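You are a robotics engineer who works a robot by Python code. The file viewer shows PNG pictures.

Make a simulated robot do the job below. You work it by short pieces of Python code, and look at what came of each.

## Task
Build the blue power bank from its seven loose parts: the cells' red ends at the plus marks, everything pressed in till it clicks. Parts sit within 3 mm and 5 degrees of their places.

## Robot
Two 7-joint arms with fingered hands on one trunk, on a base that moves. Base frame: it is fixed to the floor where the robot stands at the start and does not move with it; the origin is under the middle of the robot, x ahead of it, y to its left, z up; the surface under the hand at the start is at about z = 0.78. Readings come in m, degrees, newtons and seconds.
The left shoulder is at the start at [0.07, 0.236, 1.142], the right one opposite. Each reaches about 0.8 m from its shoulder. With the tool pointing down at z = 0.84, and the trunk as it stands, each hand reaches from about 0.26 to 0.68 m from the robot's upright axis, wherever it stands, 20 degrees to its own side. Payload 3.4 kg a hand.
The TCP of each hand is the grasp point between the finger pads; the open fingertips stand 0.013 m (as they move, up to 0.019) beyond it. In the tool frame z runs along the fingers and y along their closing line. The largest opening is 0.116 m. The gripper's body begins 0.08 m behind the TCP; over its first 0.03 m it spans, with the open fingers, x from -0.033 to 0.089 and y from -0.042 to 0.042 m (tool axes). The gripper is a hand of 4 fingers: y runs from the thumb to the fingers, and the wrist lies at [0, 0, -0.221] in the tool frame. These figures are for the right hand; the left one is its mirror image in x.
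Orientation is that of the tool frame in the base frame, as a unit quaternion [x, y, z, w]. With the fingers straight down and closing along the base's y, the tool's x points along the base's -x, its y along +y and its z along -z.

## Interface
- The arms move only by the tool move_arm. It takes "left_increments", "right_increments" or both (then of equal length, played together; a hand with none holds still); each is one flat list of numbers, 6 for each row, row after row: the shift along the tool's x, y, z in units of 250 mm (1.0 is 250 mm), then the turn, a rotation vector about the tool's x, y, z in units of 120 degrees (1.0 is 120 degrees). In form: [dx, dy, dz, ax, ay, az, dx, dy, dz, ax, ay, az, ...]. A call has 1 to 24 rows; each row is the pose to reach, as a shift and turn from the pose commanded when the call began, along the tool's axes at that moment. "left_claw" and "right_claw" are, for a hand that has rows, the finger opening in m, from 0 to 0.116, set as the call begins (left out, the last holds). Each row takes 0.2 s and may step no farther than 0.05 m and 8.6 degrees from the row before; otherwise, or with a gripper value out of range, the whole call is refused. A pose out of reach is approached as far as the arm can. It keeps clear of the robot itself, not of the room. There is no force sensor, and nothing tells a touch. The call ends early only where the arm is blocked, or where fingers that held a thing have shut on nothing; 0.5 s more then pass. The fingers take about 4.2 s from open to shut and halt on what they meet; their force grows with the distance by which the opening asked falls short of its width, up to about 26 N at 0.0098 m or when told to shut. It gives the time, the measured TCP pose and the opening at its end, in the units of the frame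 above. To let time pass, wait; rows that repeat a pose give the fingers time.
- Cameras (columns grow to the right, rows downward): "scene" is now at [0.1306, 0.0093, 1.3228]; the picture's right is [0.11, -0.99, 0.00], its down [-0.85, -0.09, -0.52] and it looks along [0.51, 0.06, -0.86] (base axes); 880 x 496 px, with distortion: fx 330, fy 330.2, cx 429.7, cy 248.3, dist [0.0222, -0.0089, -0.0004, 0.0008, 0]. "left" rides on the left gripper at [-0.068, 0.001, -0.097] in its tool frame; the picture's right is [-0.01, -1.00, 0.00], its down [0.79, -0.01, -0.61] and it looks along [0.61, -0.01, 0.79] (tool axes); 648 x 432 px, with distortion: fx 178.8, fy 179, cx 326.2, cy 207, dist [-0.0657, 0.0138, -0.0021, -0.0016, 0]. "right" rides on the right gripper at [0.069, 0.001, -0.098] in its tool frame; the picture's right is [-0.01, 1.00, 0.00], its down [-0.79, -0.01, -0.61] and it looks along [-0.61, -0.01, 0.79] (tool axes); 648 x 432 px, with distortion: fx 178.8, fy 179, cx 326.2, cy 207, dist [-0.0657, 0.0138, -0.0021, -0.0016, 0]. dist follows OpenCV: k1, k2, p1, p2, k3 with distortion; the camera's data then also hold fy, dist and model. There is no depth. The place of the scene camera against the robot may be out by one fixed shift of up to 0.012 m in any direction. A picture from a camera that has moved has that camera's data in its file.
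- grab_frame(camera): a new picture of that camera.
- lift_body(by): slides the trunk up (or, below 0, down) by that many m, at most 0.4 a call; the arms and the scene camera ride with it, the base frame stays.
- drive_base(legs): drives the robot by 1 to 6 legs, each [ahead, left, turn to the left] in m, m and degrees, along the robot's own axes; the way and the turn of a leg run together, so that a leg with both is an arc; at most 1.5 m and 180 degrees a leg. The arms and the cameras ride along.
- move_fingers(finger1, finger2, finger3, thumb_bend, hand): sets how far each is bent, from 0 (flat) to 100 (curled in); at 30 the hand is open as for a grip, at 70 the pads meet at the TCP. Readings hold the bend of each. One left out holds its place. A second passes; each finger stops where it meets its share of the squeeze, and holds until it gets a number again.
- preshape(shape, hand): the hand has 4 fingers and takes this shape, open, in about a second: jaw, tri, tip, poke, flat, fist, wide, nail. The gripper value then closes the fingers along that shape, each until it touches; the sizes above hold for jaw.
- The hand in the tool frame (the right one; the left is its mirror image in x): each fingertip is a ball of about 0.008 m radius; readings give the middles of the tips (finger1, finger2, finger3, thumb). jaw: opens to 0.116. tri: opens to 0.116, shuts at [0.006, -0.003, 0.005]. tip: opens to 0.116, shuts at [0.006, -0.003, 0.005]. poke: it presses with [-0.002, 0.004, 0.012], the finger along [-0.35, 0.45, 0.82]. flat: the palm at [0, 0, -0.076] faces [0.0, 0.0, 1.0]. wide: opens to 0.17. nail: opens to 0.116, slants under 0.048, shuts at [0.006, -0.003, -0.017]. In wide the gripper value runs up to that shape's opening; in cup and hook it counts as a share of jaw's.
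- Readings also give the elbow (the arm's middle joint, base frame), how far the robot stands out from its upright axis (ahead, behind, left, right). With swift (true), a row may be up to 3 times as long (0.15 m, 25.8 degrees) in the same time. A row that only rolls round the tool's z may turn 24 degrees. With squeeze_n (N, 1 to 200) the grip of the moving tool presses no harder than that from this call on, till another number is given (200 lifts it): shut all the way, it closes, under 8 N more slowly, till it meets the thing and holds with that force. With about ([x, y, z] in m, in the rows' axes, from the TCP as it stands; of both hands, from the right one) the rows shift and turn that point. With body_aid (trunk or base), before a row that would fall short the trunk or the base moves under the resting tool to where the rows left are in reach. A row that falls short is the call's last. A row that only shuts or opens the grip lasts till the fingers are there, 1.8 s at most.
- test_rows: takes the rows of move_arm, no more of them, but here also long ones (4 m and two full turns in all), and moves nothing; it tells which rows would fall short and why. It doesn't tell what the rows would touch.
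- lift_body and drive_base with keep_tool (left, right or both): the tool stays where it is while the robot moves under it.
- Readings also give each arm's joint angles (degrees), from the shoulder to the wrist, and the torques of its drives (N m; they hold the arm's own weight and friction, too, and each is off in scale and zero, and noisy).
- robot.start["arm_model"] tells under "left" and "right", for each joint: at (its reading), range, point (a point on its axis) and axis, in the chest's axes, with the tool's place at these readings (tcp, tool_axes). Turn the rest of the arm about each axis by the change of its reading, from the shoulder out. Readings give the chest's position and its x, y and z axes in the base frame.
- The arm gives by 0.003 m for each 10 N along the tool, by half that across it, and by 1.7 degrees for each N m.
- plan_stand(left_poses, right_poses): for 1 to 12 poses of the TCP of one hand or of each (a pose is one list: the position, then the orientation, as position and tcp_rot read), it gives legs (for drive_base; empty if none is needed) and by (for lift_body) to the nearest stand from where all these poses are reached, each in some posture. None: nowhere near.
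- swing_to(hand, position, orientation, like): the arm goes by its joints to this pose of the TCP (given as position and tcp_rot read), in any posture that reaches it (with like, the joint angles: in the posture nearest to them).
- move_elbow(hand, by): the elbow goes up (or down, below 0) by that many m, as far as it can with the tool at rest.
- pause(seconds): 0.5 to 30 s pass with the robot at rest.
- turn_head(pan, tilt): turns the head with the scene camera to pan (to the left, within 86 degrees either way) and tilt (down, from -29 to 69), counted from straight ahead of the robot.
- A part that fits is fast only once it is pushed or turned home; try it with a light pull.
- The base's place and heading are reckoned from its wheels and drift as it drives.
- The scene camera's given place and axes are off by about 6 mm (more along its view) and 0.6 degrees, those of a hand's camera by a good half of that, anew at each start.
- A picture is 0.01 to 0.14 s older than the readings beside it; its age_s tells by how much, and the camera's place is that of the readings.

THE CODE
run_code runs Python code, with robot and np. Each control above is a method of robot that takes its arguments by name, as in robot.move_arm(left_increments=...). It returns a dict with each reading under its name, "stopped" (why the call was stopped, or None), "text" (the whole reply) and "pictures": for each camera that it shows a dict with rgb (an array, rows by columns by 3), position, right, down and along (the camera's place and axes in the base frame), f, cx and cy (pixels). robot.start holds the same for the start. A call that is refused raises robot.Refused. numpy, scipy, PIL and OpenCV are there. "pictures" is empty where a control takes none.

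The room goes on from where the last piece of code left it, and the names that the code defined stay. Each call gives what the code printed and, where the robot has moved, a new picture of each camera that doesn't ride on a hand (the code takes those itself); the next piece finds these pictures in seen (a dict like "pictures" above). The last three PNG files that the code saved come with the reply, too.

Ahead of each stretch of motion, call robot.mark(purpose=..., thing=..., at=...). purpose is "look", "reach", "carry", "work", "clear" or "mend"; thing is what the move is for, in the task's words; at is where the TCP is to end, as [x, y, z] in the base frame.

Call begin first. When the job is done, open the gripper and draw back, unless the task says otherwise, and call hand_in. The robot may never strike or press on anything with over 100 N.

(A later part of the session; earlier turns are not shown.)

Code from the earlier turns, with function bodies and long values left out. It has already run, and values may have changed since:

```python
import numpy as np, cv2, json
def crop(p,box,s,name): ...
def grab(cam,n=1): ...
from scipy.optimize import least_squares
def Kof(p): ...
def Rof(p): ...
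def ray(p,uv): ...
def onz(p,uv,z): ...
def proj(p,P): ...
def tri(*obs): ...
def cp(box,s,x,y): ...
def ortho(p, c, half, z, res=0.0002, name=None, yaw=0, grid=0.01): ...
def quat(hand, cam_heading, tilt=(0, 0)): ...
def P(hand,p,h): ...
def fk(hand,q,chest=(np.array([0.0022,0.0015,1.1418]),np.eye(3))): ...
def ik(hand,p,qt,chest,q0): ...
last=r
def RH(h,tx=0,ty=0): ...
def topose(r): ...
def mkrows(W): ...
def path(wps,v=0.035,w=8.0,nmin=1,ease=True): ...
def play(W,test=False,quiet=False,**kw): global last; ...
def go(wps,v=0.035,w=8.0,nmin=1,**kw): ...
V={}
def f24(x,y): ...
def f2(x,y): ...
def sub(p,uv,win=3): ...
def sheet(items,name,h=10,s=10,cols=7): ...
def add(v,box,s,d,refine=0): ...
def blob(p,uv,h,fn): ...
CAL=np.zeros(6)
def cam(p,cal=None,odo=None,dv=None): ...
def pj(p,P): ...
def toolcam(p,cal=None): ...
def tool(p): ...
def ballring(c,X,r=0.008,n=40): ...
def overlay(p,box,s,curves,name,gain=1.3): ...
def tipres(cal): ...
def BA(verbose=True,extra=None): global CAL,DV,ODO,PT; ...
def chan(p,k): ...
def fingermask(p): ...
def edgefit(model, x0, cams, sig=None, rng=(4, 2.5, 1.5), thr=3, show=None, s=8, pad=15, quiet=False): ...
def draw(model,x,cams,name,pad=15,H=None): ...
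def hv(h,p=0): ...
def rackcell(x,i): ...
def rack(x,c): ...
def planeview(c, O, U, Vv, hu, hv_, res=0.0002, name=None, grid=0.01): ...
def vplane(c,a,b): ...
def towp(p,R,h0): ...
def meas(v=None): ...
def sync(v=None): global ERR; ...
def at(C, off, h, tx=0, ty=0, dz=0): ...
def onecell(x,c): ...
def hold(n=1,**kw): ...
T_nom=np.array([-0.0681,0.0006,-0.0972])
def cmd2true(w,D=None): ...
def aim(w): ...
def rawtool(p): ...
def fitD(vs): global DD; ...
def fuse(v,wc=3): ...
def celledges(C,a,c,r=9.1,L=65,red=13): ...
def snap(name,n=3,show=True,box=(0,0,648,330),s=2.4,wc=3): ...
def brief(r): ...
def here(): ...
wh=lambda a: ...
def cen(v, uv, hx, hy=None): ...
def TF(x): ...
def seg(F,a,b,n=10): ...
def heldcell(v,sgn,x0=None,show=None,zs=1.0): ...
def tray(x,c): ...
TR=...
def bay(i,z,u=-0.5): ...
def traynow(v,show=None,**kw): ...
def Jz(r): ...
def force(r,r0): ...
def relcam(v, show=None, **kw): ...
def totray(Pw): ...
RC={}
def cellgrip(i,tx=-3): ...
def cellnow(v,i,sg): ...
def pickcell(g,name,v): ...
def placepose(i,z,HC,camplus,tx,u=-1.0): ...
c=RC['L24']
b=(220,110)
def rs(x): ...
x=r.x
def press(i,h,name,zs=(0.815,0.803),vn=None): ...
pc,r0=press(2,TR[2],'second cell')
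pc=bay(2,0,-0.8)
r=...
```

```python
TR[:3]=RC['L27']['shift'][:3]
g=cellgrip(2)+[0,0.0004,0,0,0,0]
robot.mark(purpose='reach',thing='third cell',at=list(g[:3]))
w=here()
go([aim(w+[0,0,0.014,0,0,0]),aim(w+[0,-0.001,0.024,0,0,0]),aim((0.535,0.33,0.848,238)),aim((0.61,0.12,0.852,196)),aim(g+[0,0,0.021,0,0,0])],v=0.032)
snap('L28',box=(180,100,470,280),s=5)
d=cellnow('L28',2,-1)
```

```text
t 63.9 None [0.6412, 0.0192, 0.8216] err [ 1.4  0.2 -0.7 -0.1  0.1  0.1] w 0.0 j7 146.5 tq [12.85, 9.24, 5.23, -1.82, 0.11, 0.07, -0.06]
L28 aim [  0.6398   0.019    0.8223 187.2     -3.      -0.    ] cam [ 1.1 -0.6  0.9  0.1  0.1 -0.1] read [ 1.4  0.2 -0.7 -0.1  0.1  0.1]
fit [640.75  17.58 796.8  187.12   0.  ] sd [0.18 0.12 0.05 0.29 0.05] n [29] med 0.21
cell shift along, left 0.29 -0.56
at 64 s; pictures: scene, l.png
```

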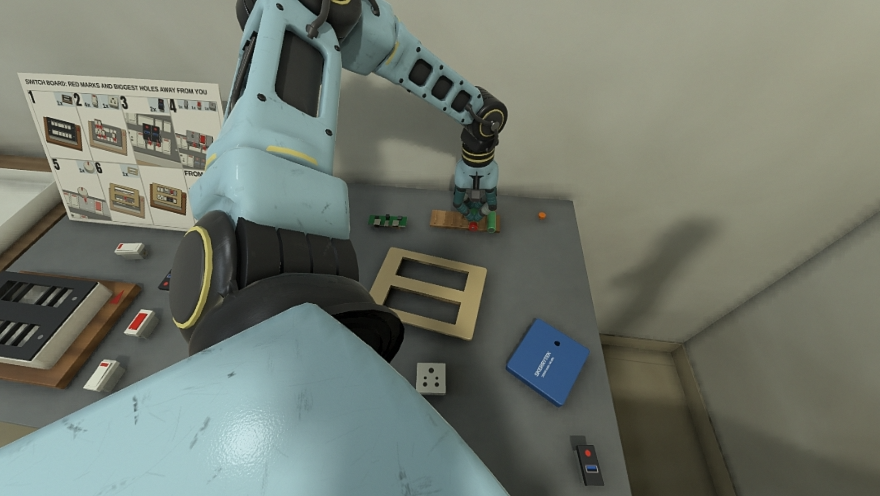

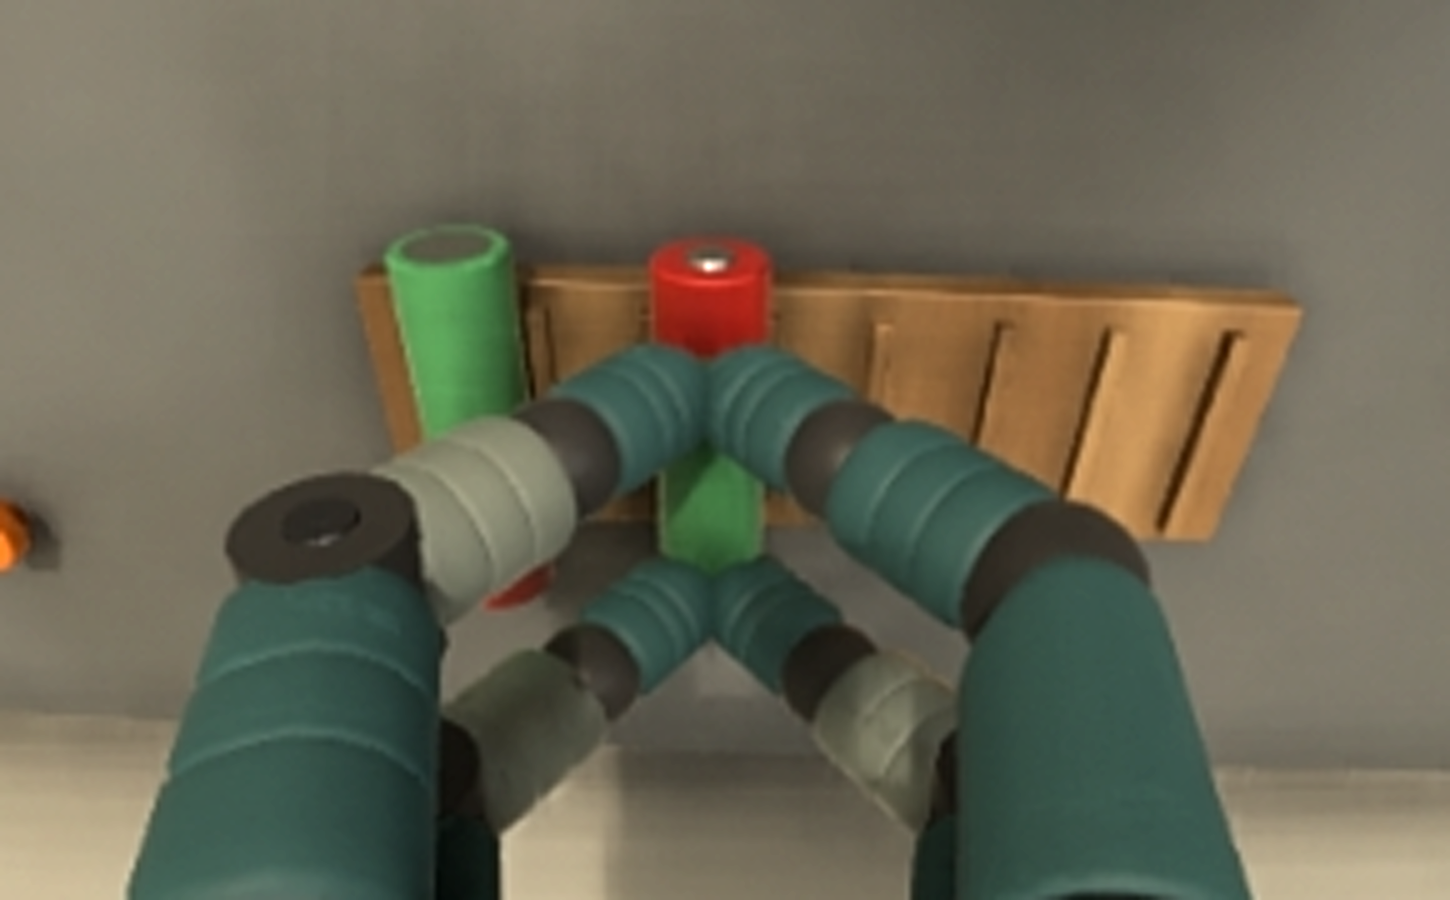

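```python
g=cellgrip(2)+[0,-0.0003,0,0,0,0]
robot.mark(purpose='reach',thing='third cell',at=list(g[:3]))
play([aim(g+[0,0,z,0,0,0]) for z in (0.0205,0.019,0.016,0.011,0.006,0.002,0)],left_claw=0.022)
r=hold(1,left_claw=0.0,squeeze_n=8);print(r['left_fingertips'])
robot.mark(purpose='carry',thing='third cell',at=list(at(bay(1,803.5),(0,0,0.005),253,-17)[:3]))
r=go([aim(g+[0,0,0.012,0,0,0]),aim(g+[-0.002,0.003,0.024,0,0,0])],v=0.008,squeeze_n=7);print(r['left_fingertips'])
assert r['left_width']>0.012
snap('L29',show='a.png',box=(140,100,430,280),s=5);HC=heldcell('L29',-1)
assert HC[2]<6.5
r=go([aim((0.60,0.14,0.852,198,-3)),aim((0.515,0.335,0.845,238,-12)),aim(placepose(1,812,HC,True,-17))],v=0.03)
snap('L30',box=(180,90,400,270),s=6);HC=heldcell('L30',-1)
RC['L30']=relcam('L30','r.png',bays=[3],parts='wd')
```

```text
t 66.1 None [0.6389, 0.0166, 0.8023] err [-0.9 -1.7  1.  -0.1  0.1  0.1] w 0.0232 j7 146.3 tq [12.06, 9.07, 4.55, -1.25, 0.18, -0.09, 0.04]
t 67.0 None [0.6389, 0.0168, 0.8018] err [-0.9 -1.5  0.5 -0.1  0.1  0.1] w 0.0153 j7 146.2 tq [13.38, 7.58, 3.65, -1.41, -0.08, -0.01, -0.04]
[[-0.0194, 0.0153, 0.0039], [0.0193, 0.0145, 0.0039], [0.0188, -0.0152, 0.0038], [-0.0187, -0.0143, 0.0043]]
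t 68.6 None [0.6377, 0.0212, 0.8246] err [-0.1 -0.1 -0.7 -0.1  0.1  0.1] w 0.0163 j7 146.7 tq [13.62, 10.68, 5.42, -1.87, 0.09, 0.07, -0.06]
[[-0.0194, 0.0153, 0.0039], [0.0193, 0.0145, 0.0039], [0.0188, -0.0152, 0.0038], [-0.019, -0.0146, 0.0043]]
L29 aim [  0.6378   0.0213   0.8253 187.2     -3.      -0.    ] cam [ 0.  -1.4  0.8 -0.   0.1 -0.2] read [-0.1 -0.1 -0.7 -0.1  0.1  0.1]
fit [ 0.76 -0.22  4.92 -0.12 -0.37] sd [0.29 0.09 0.4  0.29 0.31] n [57] med 0.2
t 72.4 None [0.4907, 0.3912, 0.8175] err [ 0.7 -1.3  0.7 -0.2 -0.   0.1] w 0.0163 j7 130.7 tq [-5.34, 12.5, 3.4, -1.53, 0.16, -0.21, 0.05]
L30 aim [  0.49     0.3925   0.8168 252.4001 -17.      -0.    ] cam [ 1.2 -2.   0.9 -0.1 -0.1 -0. ] read [ 0.7 -1.3  0.7 -0.2 -0.   0.1]
fit [ 0.93 -0.11  5.16 -0.07 -0.24] sd [0.28 0.09 0.4  0.24 0.31] n [56] med 0.23
L30 tray seen shifted u,v,h,z [-0.24  1.45  0.32  0.45]
at 72 s; pictures: scene, a.png, l.png, r.png
```

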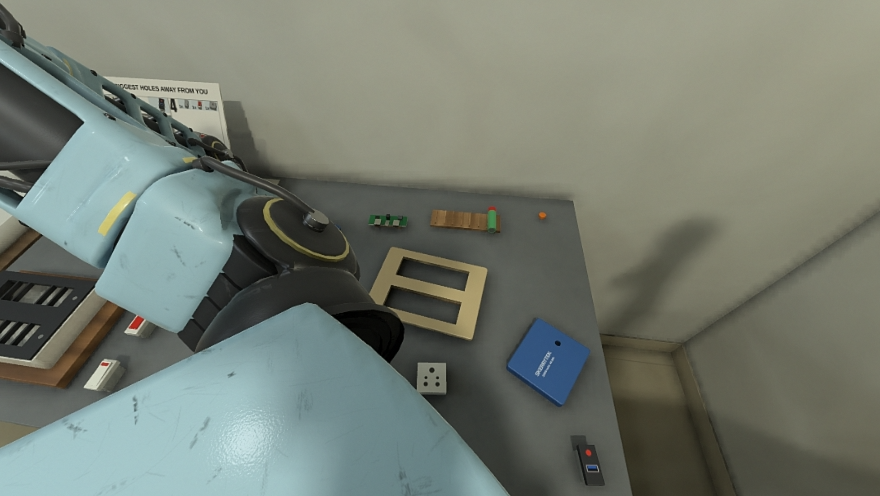

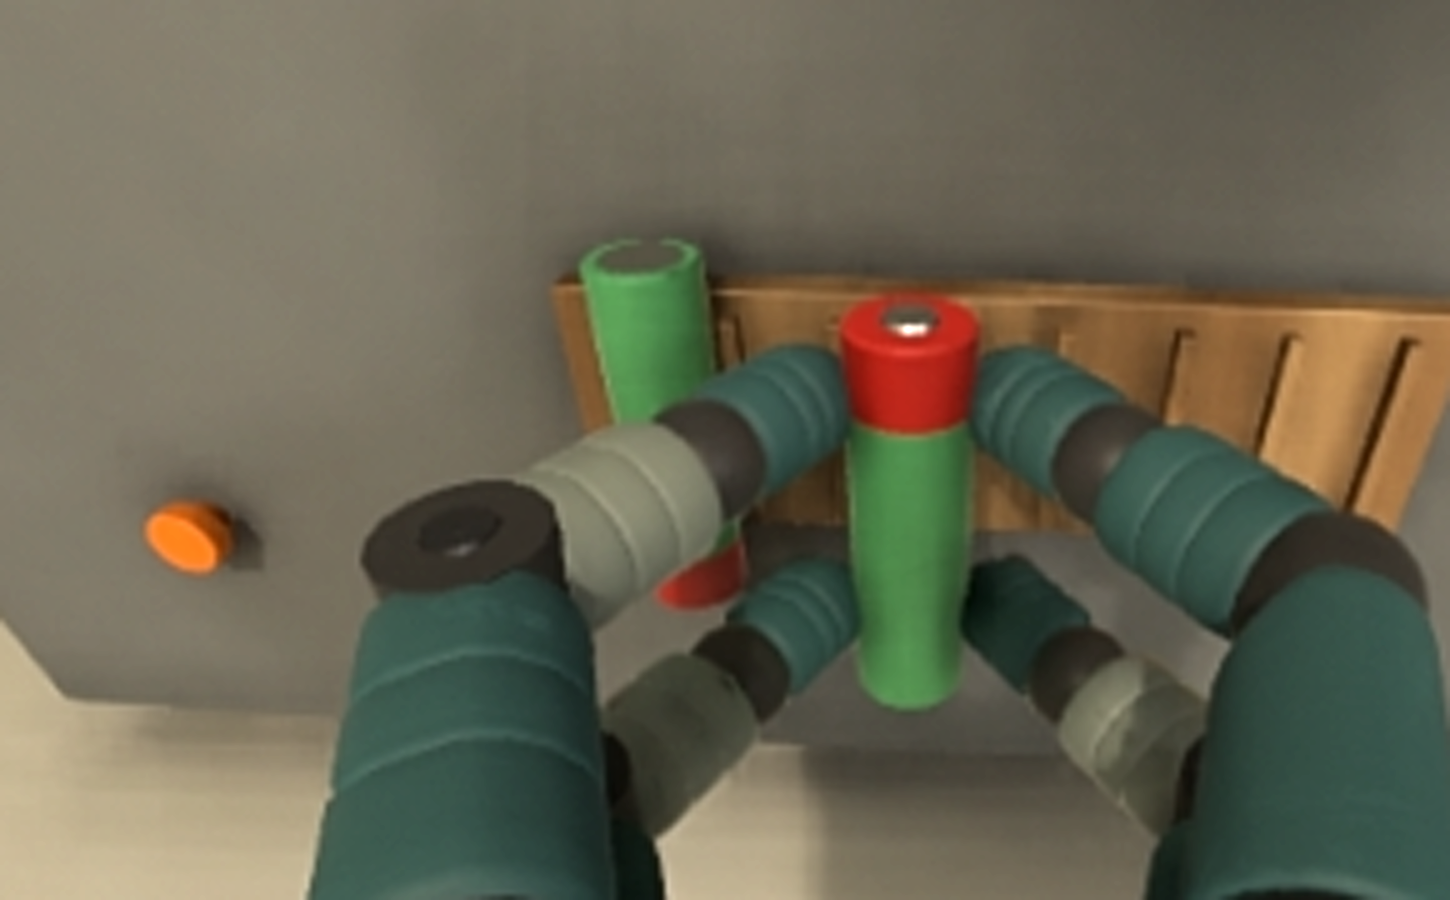

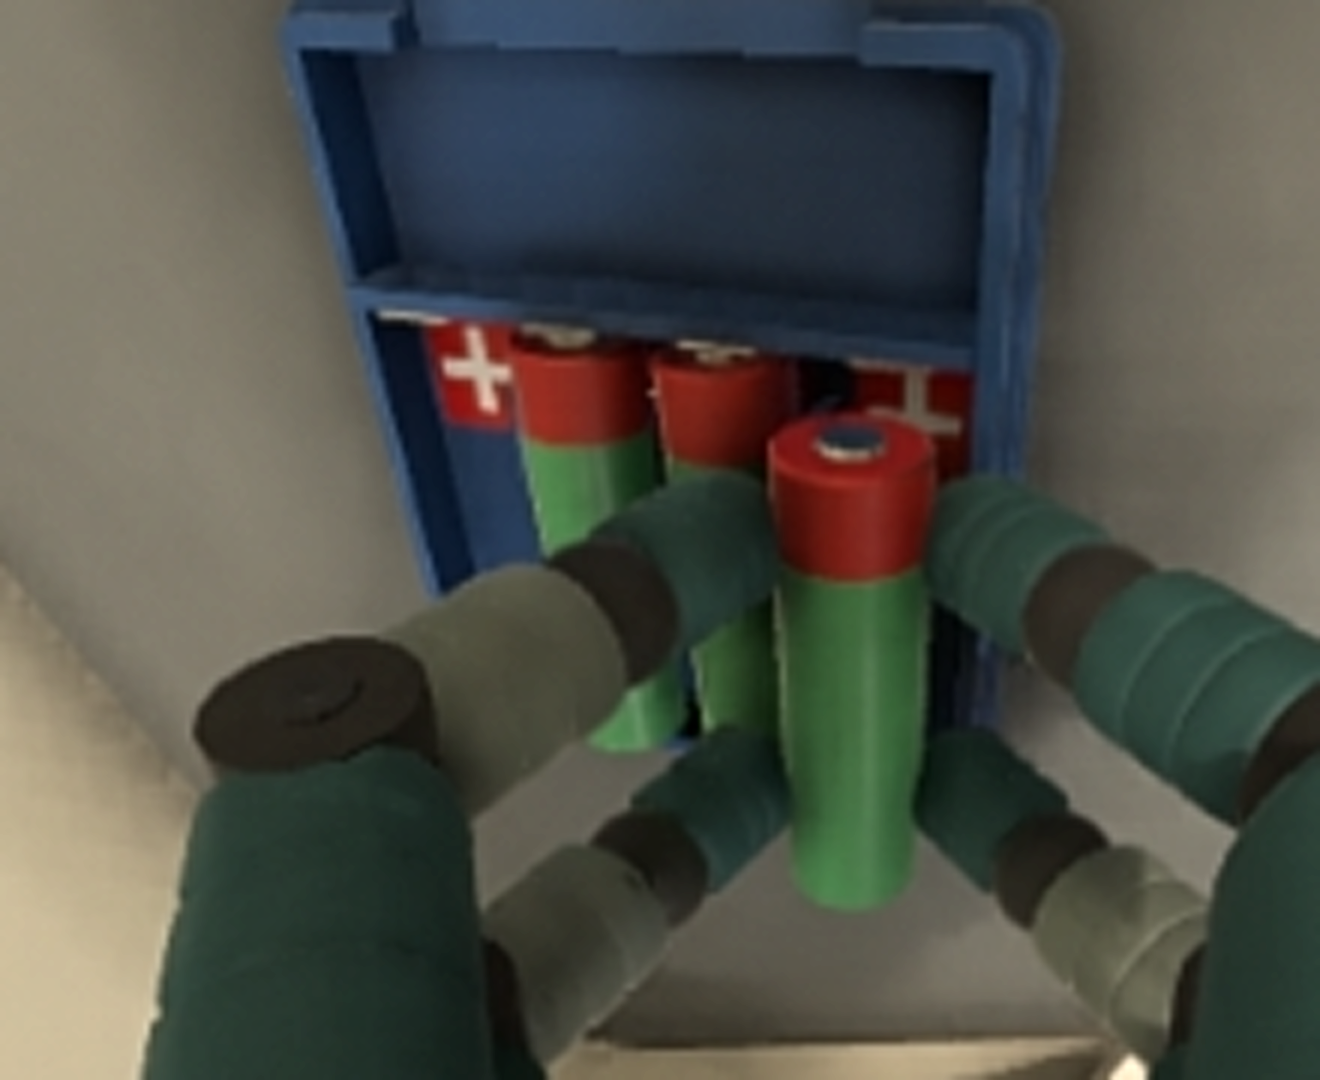

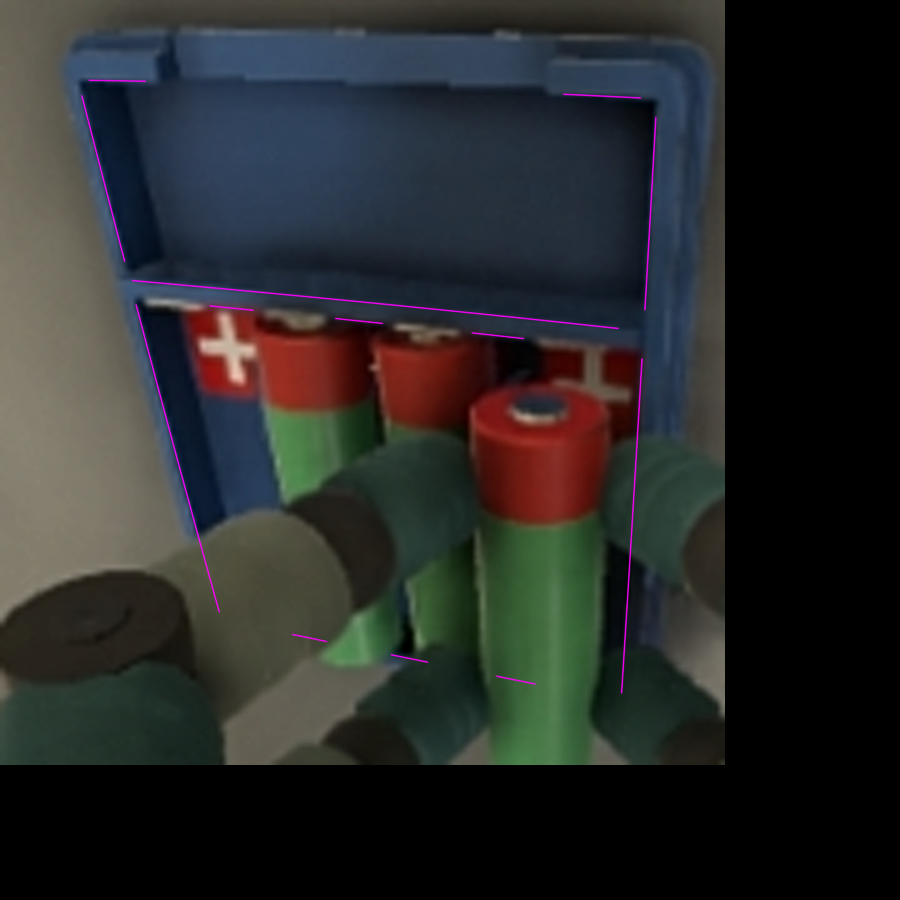

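```python
def settray(v):
    # tray's place in the frame in which I command
    d=(cam(v)['position']-(lambda a,R:a+R.apply(T_nom+CAL[:3]/1000))(*cmd2true(V[v]['cmd'])))
    d=(tool(v)[0]-cmd2true(V[v]['cmd'])[0])*1000
    TR[:3]=RC[v]['shift'][:3]-[d[0],d[1],0];return RC[v]['shift'][3]-d[2]
print(settray('L30'))
g=placepose(1,803.6,HC,True,-17,-0.7);r0=last
r=go([aim(g+[0,0,0.004,0,0,0]),aim(g)],v=0.005);print('F',force(r,r0));snap('L31',box=(180,90,400,270),s=6,show='a.png',wc=1)
RC['L31']=relcam('L31',bays=[3],parts='wd')
x=edgefit(onecell,[*bay(1,804)*1000,TR[2],0],[RC['L31']],sig=[9,9,2,5,.5]);q=totray(x[:3]/1000);print(q)
assert abs(q[0]+0.9)<1.0 and abs(q[1]+33.4)<1.5
robot.mark(purpose='clear',thing='third cell',at=list(g[:3]))
r=hold(1,left_claw=0.023)
snap('L32',box=(180,90,400,270),s=6,wc=1);RC['L32']=relcam('L32',bays=[3],parts='wd')
```

```text
0.1240294452475812
t 73.4 None [0.4901, 0.3912, 0.8088] err [-0.6 -1.1  0.2  0.2 -0.  -0. ] w 0.0147 j7 131.0 tq [-6.0, 10.79, 3.67, -1.53, 0.09, -0.19, 0.03]
F 3.2
L31 aim [  0.4907   0.3923   0.8086 252.774  -17.      -0.    ] cam [ 1.  -0.7  0.3  0.2  0.1 -0. ] read [-0.6 -1.1  0.2  0.2 -0.  -0. ]
L31 tray seen shifted u,v,h,z [ 0.55  1.05 -0.16  0.21]
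fit [491.13 392.77 803.78 253.09  -0.79] sd [0.28 0.35 0.5  0.25 0.35] n [63] med 0.28
[ -0.2963 -34.5752 803.7783]
t 74.6 None [0.4904, 0.3912, 0.8088] err [-0.3 -1.1  0.2  0.2 -0.  -0. ] w 0.0231 j7 131.0 tq [-5.29, 12.08, 3.26, -1.55, 0.05, -0.13, 0.0]
L32 aim [  0.4907   0.3923   0.8086 252.774  -17.      -0.    ] cam [ 1.2 -0.7  0.2  0.1  0.1 -0. ] read [-0.3 -1.1  0.2  0.2 -0.  -0. ]
L32 tray seen shifted u,v,h,z [-0.28  1.04 -0.76  0.31]
at 75 s; pictures: scene, a.png, l.png
```

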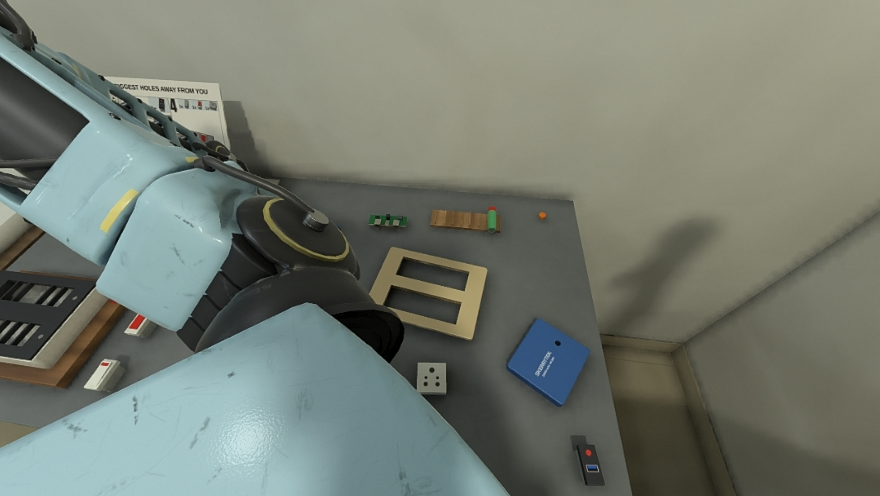

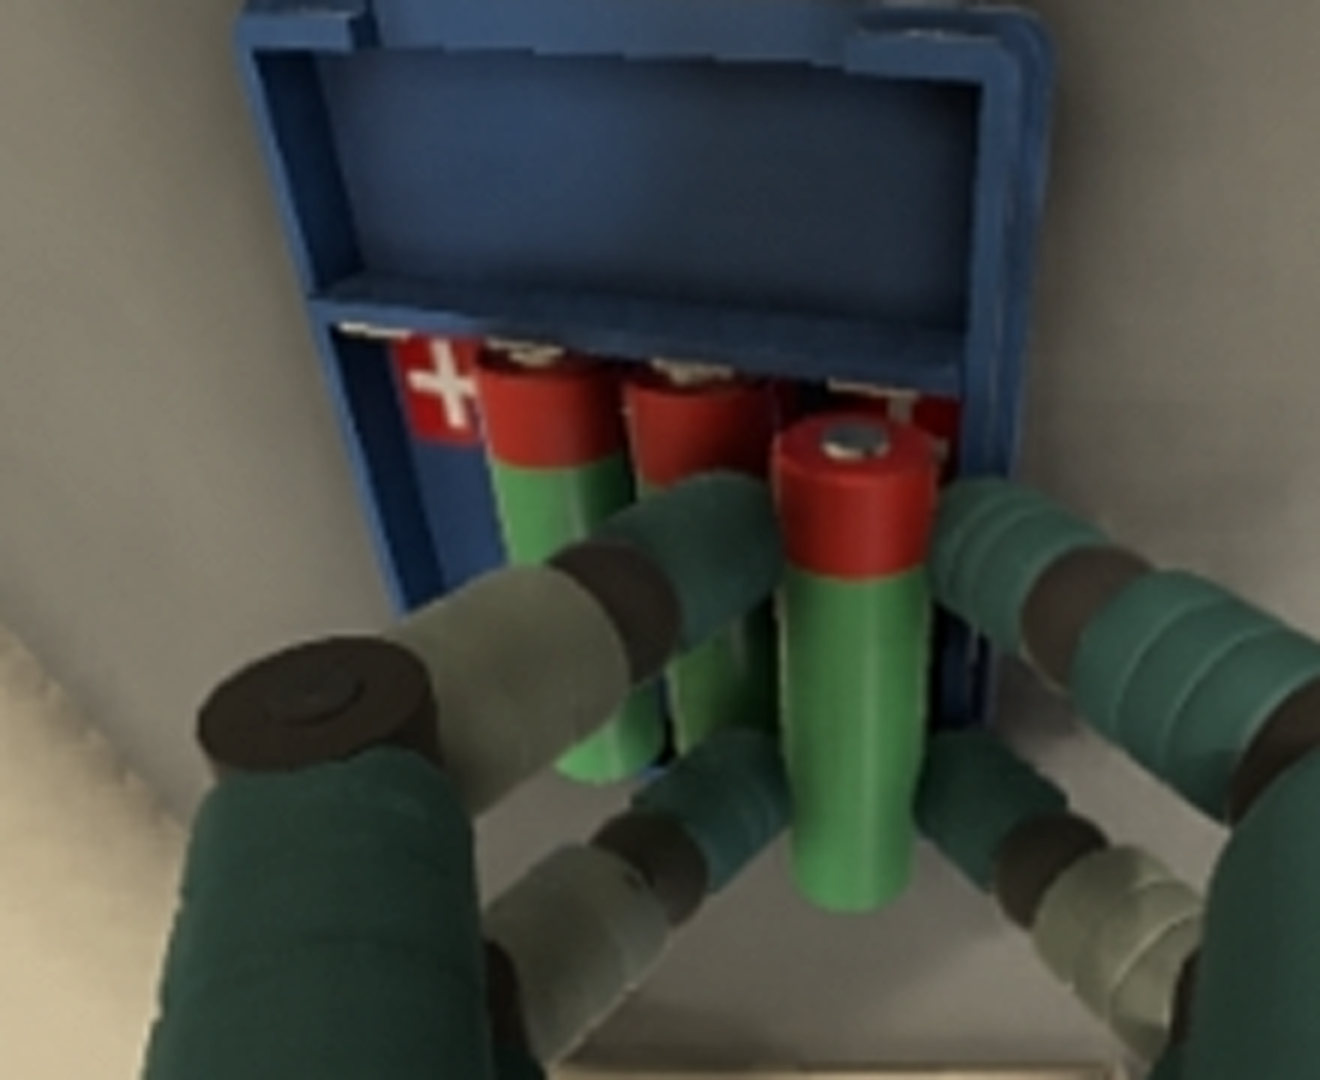

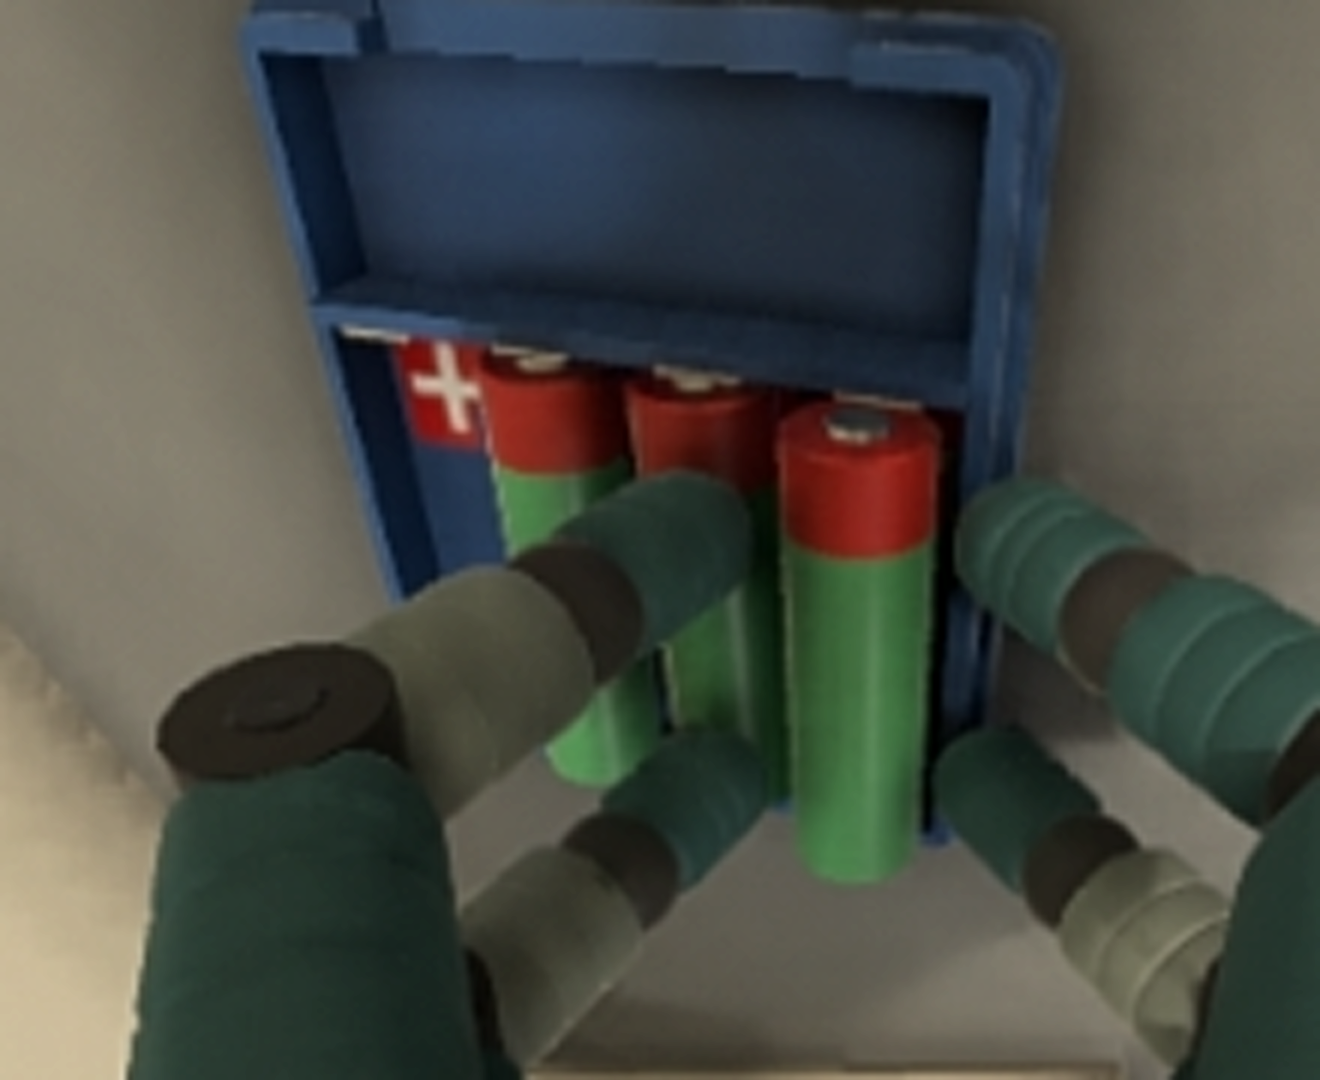

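```python
settray('L32')
pc,r0=press(1,TR[2],'third cell')
r=go([aim((pc[0],pc[1],0.809,TR[2]))],v=0.004);print('F',force(r,r0))
if r['left_position'][2]<0.8155:
    r=go([aim((pc[0],pc[1],0.8035,TR[2]))],v=0.004);print('F',force(r,r0))
snap('L33',box=(180,90,400,270),s=6,wc=0);RC['L33']=relcam('L33',bays=[3],parts='wdp');print(totray(RC['L33']['position']))
```

```text
t 76.4 None [0.4937, 0.3939, 0.8253] err [ 0.4 -0.  -0.7  0.3  0.1 -0.1] w 0.0235 j7 143.3 tq [-2.23, 15.56, 2.48, -1.88, -0.01, 0.11, 0.01]
t 77.9 None [0.4938, 0.394, 0.8253] err [ 0.5  0.1 -0.7  0.3  0.1 -0.1] w 0.0 j7 143.3 tq [-1.98, 16.2, 2.19, -1.95, -0.04, 0.0, -0.06]
t 79.8 None [0.4941, 0.3925, 0.8137] err [ 0.8 -1.4  4.7  0.1 -0.1  0.1] w 0.0 j7 143.0 tq [-1.63, 8.96, 0.47, -0.83, 0.07, -0.01, 0.05]
F 17.9
t 80.5 None [0.4938, 0.3934, 0.8115] err [ 0.5 -0.5  8.   0.1 -0.1  0.2] w 0.0 j7 142.9 tq [-1.42, 4.23, -0.72, 0.23, 0.2, 0.24, 0.05]
F 29.9
L33 aim [  0.4933   0.3939   0.8035 252.0824   0.      -0.    ] cam [-0.1 -0.6  9.3  0.1 -0.2  0. ] read [ 0.5 -0.5  8.   0.1 -0.1  0.2]
L33 tray seen shifted u,v,h,z [0.8  0.4  0.01 0.68]
[ 76.8142 -35.1909 913.3694]
at 81 s; pictures: scene, l.png
```

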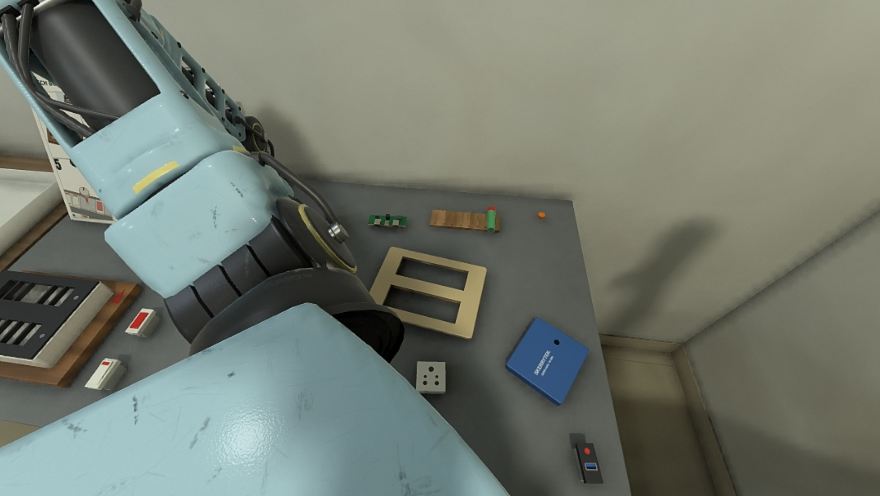

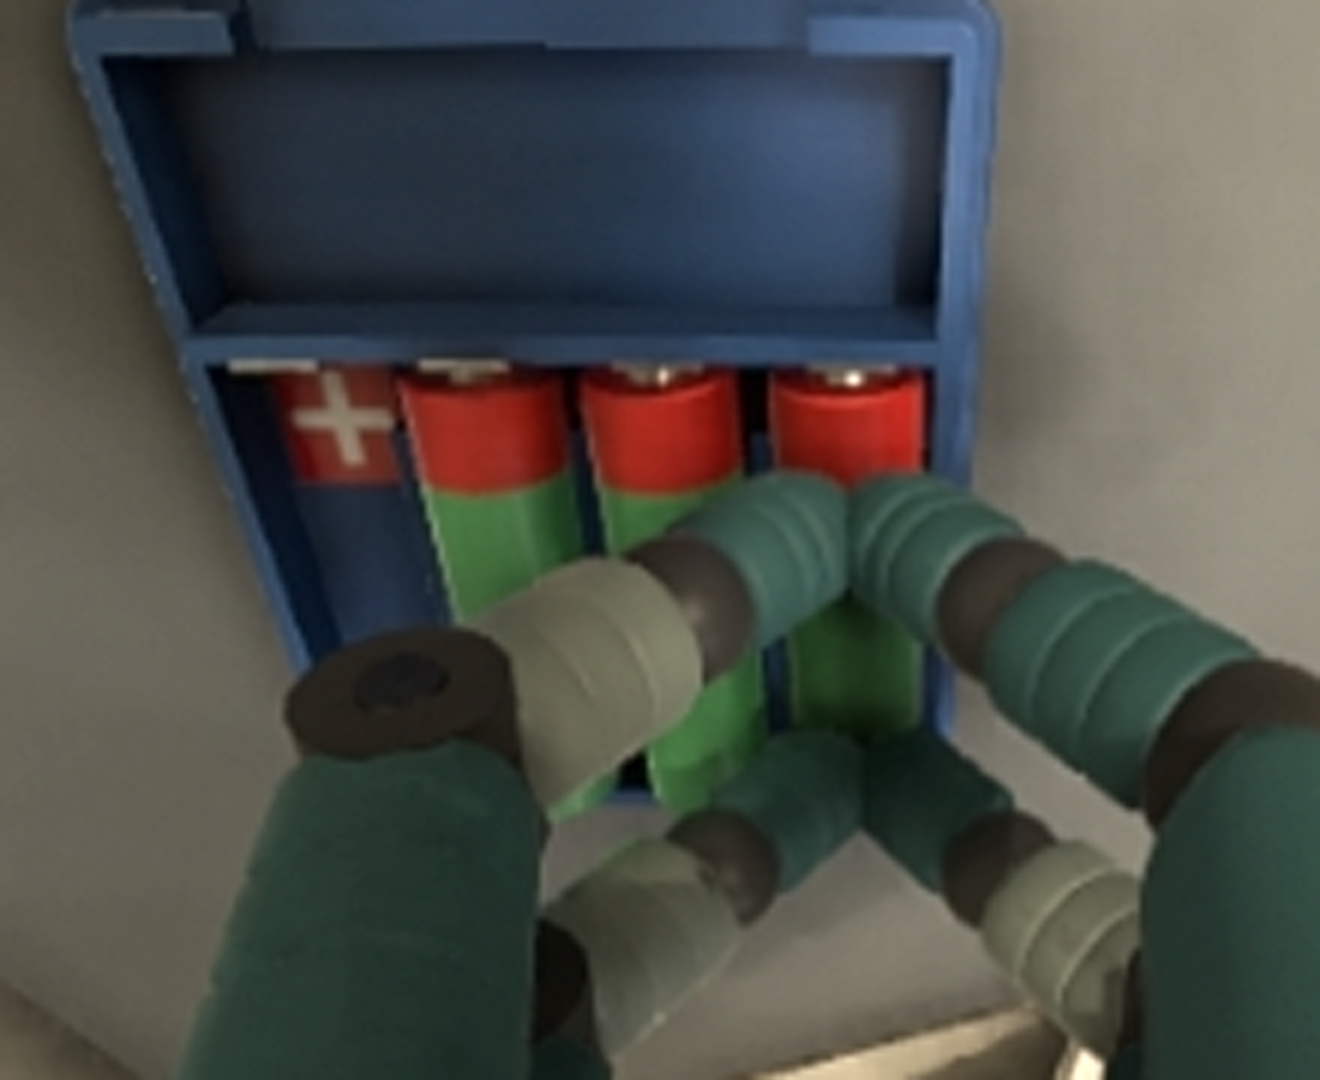

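```python
TR[:3]=RC['L33']['shift'][:3]
print('wall',[onz(cam('L4'),f24(*uv),0.778) for uv in ((303,550),(1450,561))],[onz(cam('L11'),f24(*uv),0.778) for uv in ((1305,30),(1150,680))])
g=cellgrip(3,0)+[0,-0.0007,0.0002,0,0,0]
robot.mark(purpose='reach',thing='fourth cell',at=list(g[:3]))
w=here()
go([aim(w+[0,0,0.018,0,0,0])],v=0.01)
go([aim((0.505,0.372,0.84,247)),aim((0.61,0.10,0.852,196)),aim(g+[0,0,0.021,0,0,0])],v=0.034,left_claw=0.024)
snap('L34',box=(140,100,430,280),s=5)
d=cellnow('L34',3,1)
```

```text
wall [array([ 0.7706, -0.2015,  0.778 ]), array([0.6802, 0.5222, 0.778 ])] [array([0.6898, 0.4524, 0.778 ]), array([0.7366, 0.1091, 0.778 ])]
t 81.6 None [0.4941, 0.3938, 0.8218] err [ 0.8 -0.1  0.3  0.3  0.2 -0. ] w 0.0 j7 143.9 tq [-1.07, 15.43, 2.1, -2.02, -0.02, 0.08, -0.04]
t 85.2 None [0.6447, -0.0212, 0.8233] err [ 0.2 -1.7  0.8  0.1 -0.  -0. ] w 0.024 j7 149.1 tq [15.8, 7.63, 4.19, -1.73, -0.1, -0.03, 0.01]
L34 aim [  0.6445  -0.0195   0.8225 187.2      0.       0.    ] cam [-0.7 -1.   0.6  0.1  0.   0.1] read [ 0.2 -1.7  0.8  0.1 -0.  -0. ]
fit [644.29 -21.28 796.82   7.26   0.01] sd [0.16 0.07 0.05 0.22 0.05] n [67] med 0.19
cell shift along, left -1.06 -2.1
at 85 s; pictures: scene, l.png
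```

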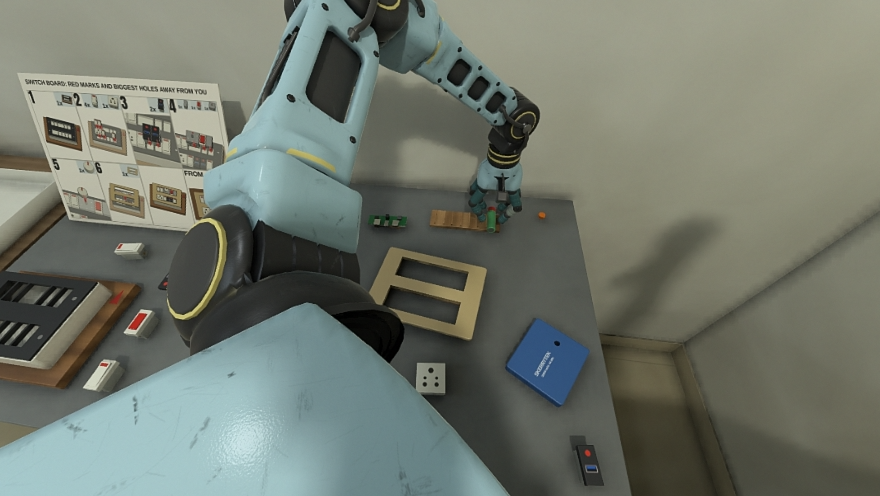

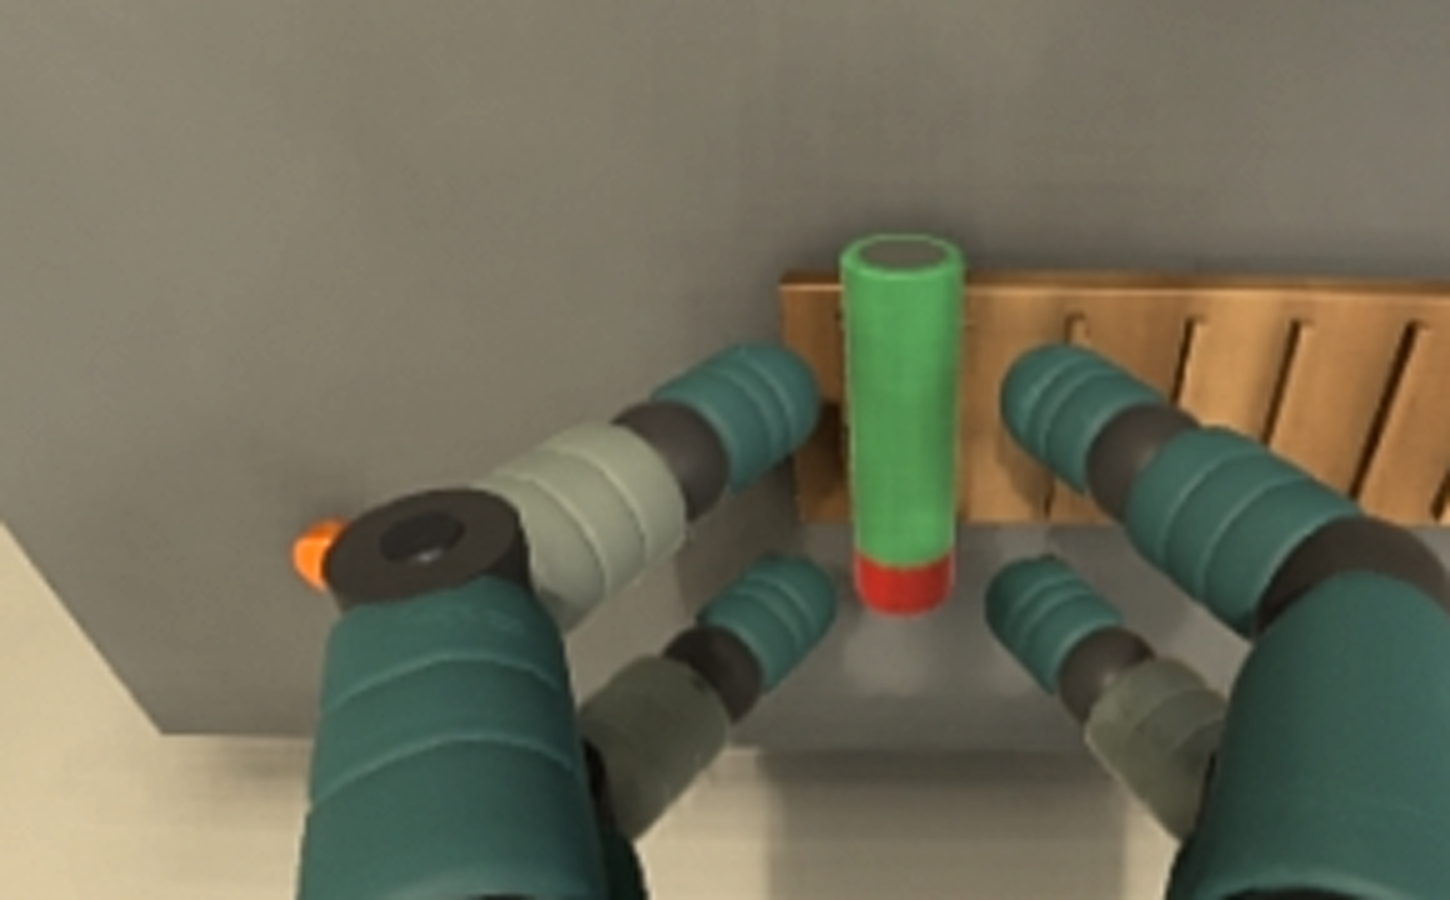

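```python
g=np.array([0.6440,-0.0208,0.8011,187.2,0,0])
go([aim(g+[0,0,0.012,0,0,0]),aim(g)],v=0.008)
r=hold(1,left_claw=0.0,squeeze_n=8);print(r['left_fingertips'])
snap('L35a',show=False,wc=1)
robot.mark(purpose='carry',thing='fourth cell',at=list(at(bay(4,804),(0,0,0.005),72,-15)[:3]))
r=go([aim(g+[0,0,0.012,0,0,0]),aim(g+[-0.002,0.003,0.024,0,0,0])],v=0.008,squeeze_n=7);print(r['left_fingertips'])
assert r['left_width']>0.012
snap('L35',show=False);HC=heldcell('L35',1)
assert HC[2]<6.5
r=go([aim((0.612,0.12,0.853,168)),aim((0.568,0.33,0.85,108,-7)),aim(placepose(4,813,HC,False,-15))],v=0.03)
snap('L36',box=(180,110,400,270),s=6);HC=heldcell('L36',1,show='a.png')
RC['L36']=relcam('L36','r.png',bays=[],parts='wd')
```

```text
t 86.6 None [0.6432, -0.0225, 0.8018] err [-0.8 -1.7  0.7  0.1 -0.   0.1] w 0.024 j7 148.9 tq [14.34, 6.88, 4.23, -1.73, 0.17, 0.09, 0.0]
t 87.9 None [0.6435, -0.0214, 0.8027] err [-0.5 -0.6  1.6  0.1 -0.   0.1] w 0.0161 j7 148.9 tq [15.22, 5.1, 3.46, -1.76, -0.06, -0.03, 0.01]
[[-0.0193, 0.0152, 0.0046], [0.0193, 0.0155, 0.0042], [0.0187, -0.0152, 0.0038], [-0.019, -0.0149, 0.0037]]
L35a aim [  0.644   -0.0208   0.8011 187.2      0.       0.    ] cam [-0.5  0.   0.9  0.1 -0.   0.1] read [-0.5 -0.6  1.6  0.1 -0.   0.1]
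t 89.4 None [0.6414, -0.0178, 0.8246] err [-0.6  0.  -0.5  0.1 -0.   0.1] w 0.0158 j7 149.4 tq [15.2, 6.77, 4.93, -2.13, 0.08, 0.12, -0.02]
[[-0.0193, 0.0152, 0.0046], [0.0188, 0.0142, 0.0043], [0.0187, -0.0152, 0.0038], [-0.019, -0.0149, 0.0037]]
L35 aim [  0.642   -0.0178   0.8251 187.2      0.       0.    ] cam [ 1.6 -0.4  0.6  0.1 -0.1  0.2] read [-0.6  0.  -0.5  0.1 -0.   0.1]
fit [ 0.36 -0.27  3.87 -0.53  0.04] sd [0.26 0.08 0.4  0.24 0.44] n [62] med 0.21
t 93.9 None [0.5581, 0.3714, 0.8154] err [ 0.2 -1.4 -1.4  0.2 -0.   0.2] w 0.0158 j7 -14.6 tq [0.87, 16.79, 3.92, -1.73, -0.26, 0.18, -0.06]
L36 aim [  0.5579   0.3728   0.8168  71.5741 -15.       0.    ] cam [ 2.2  0.1 -0.9  0.1 -0.   0. ] read [ 0.2 -1.4 -1.4  0.2 -0.   0.2]
fit [ 0.42 -0.55  3.75 -0.38  0.2 ] sd [0.39 0.1  0.47 0.4  0.46] n [46] med 0.2
L36 tray seen shifted u,v,h,z [ 0.85 -0.91  0.18  0.44]
at 94 s; pictures: scene, l.png, a.png, r.png
```

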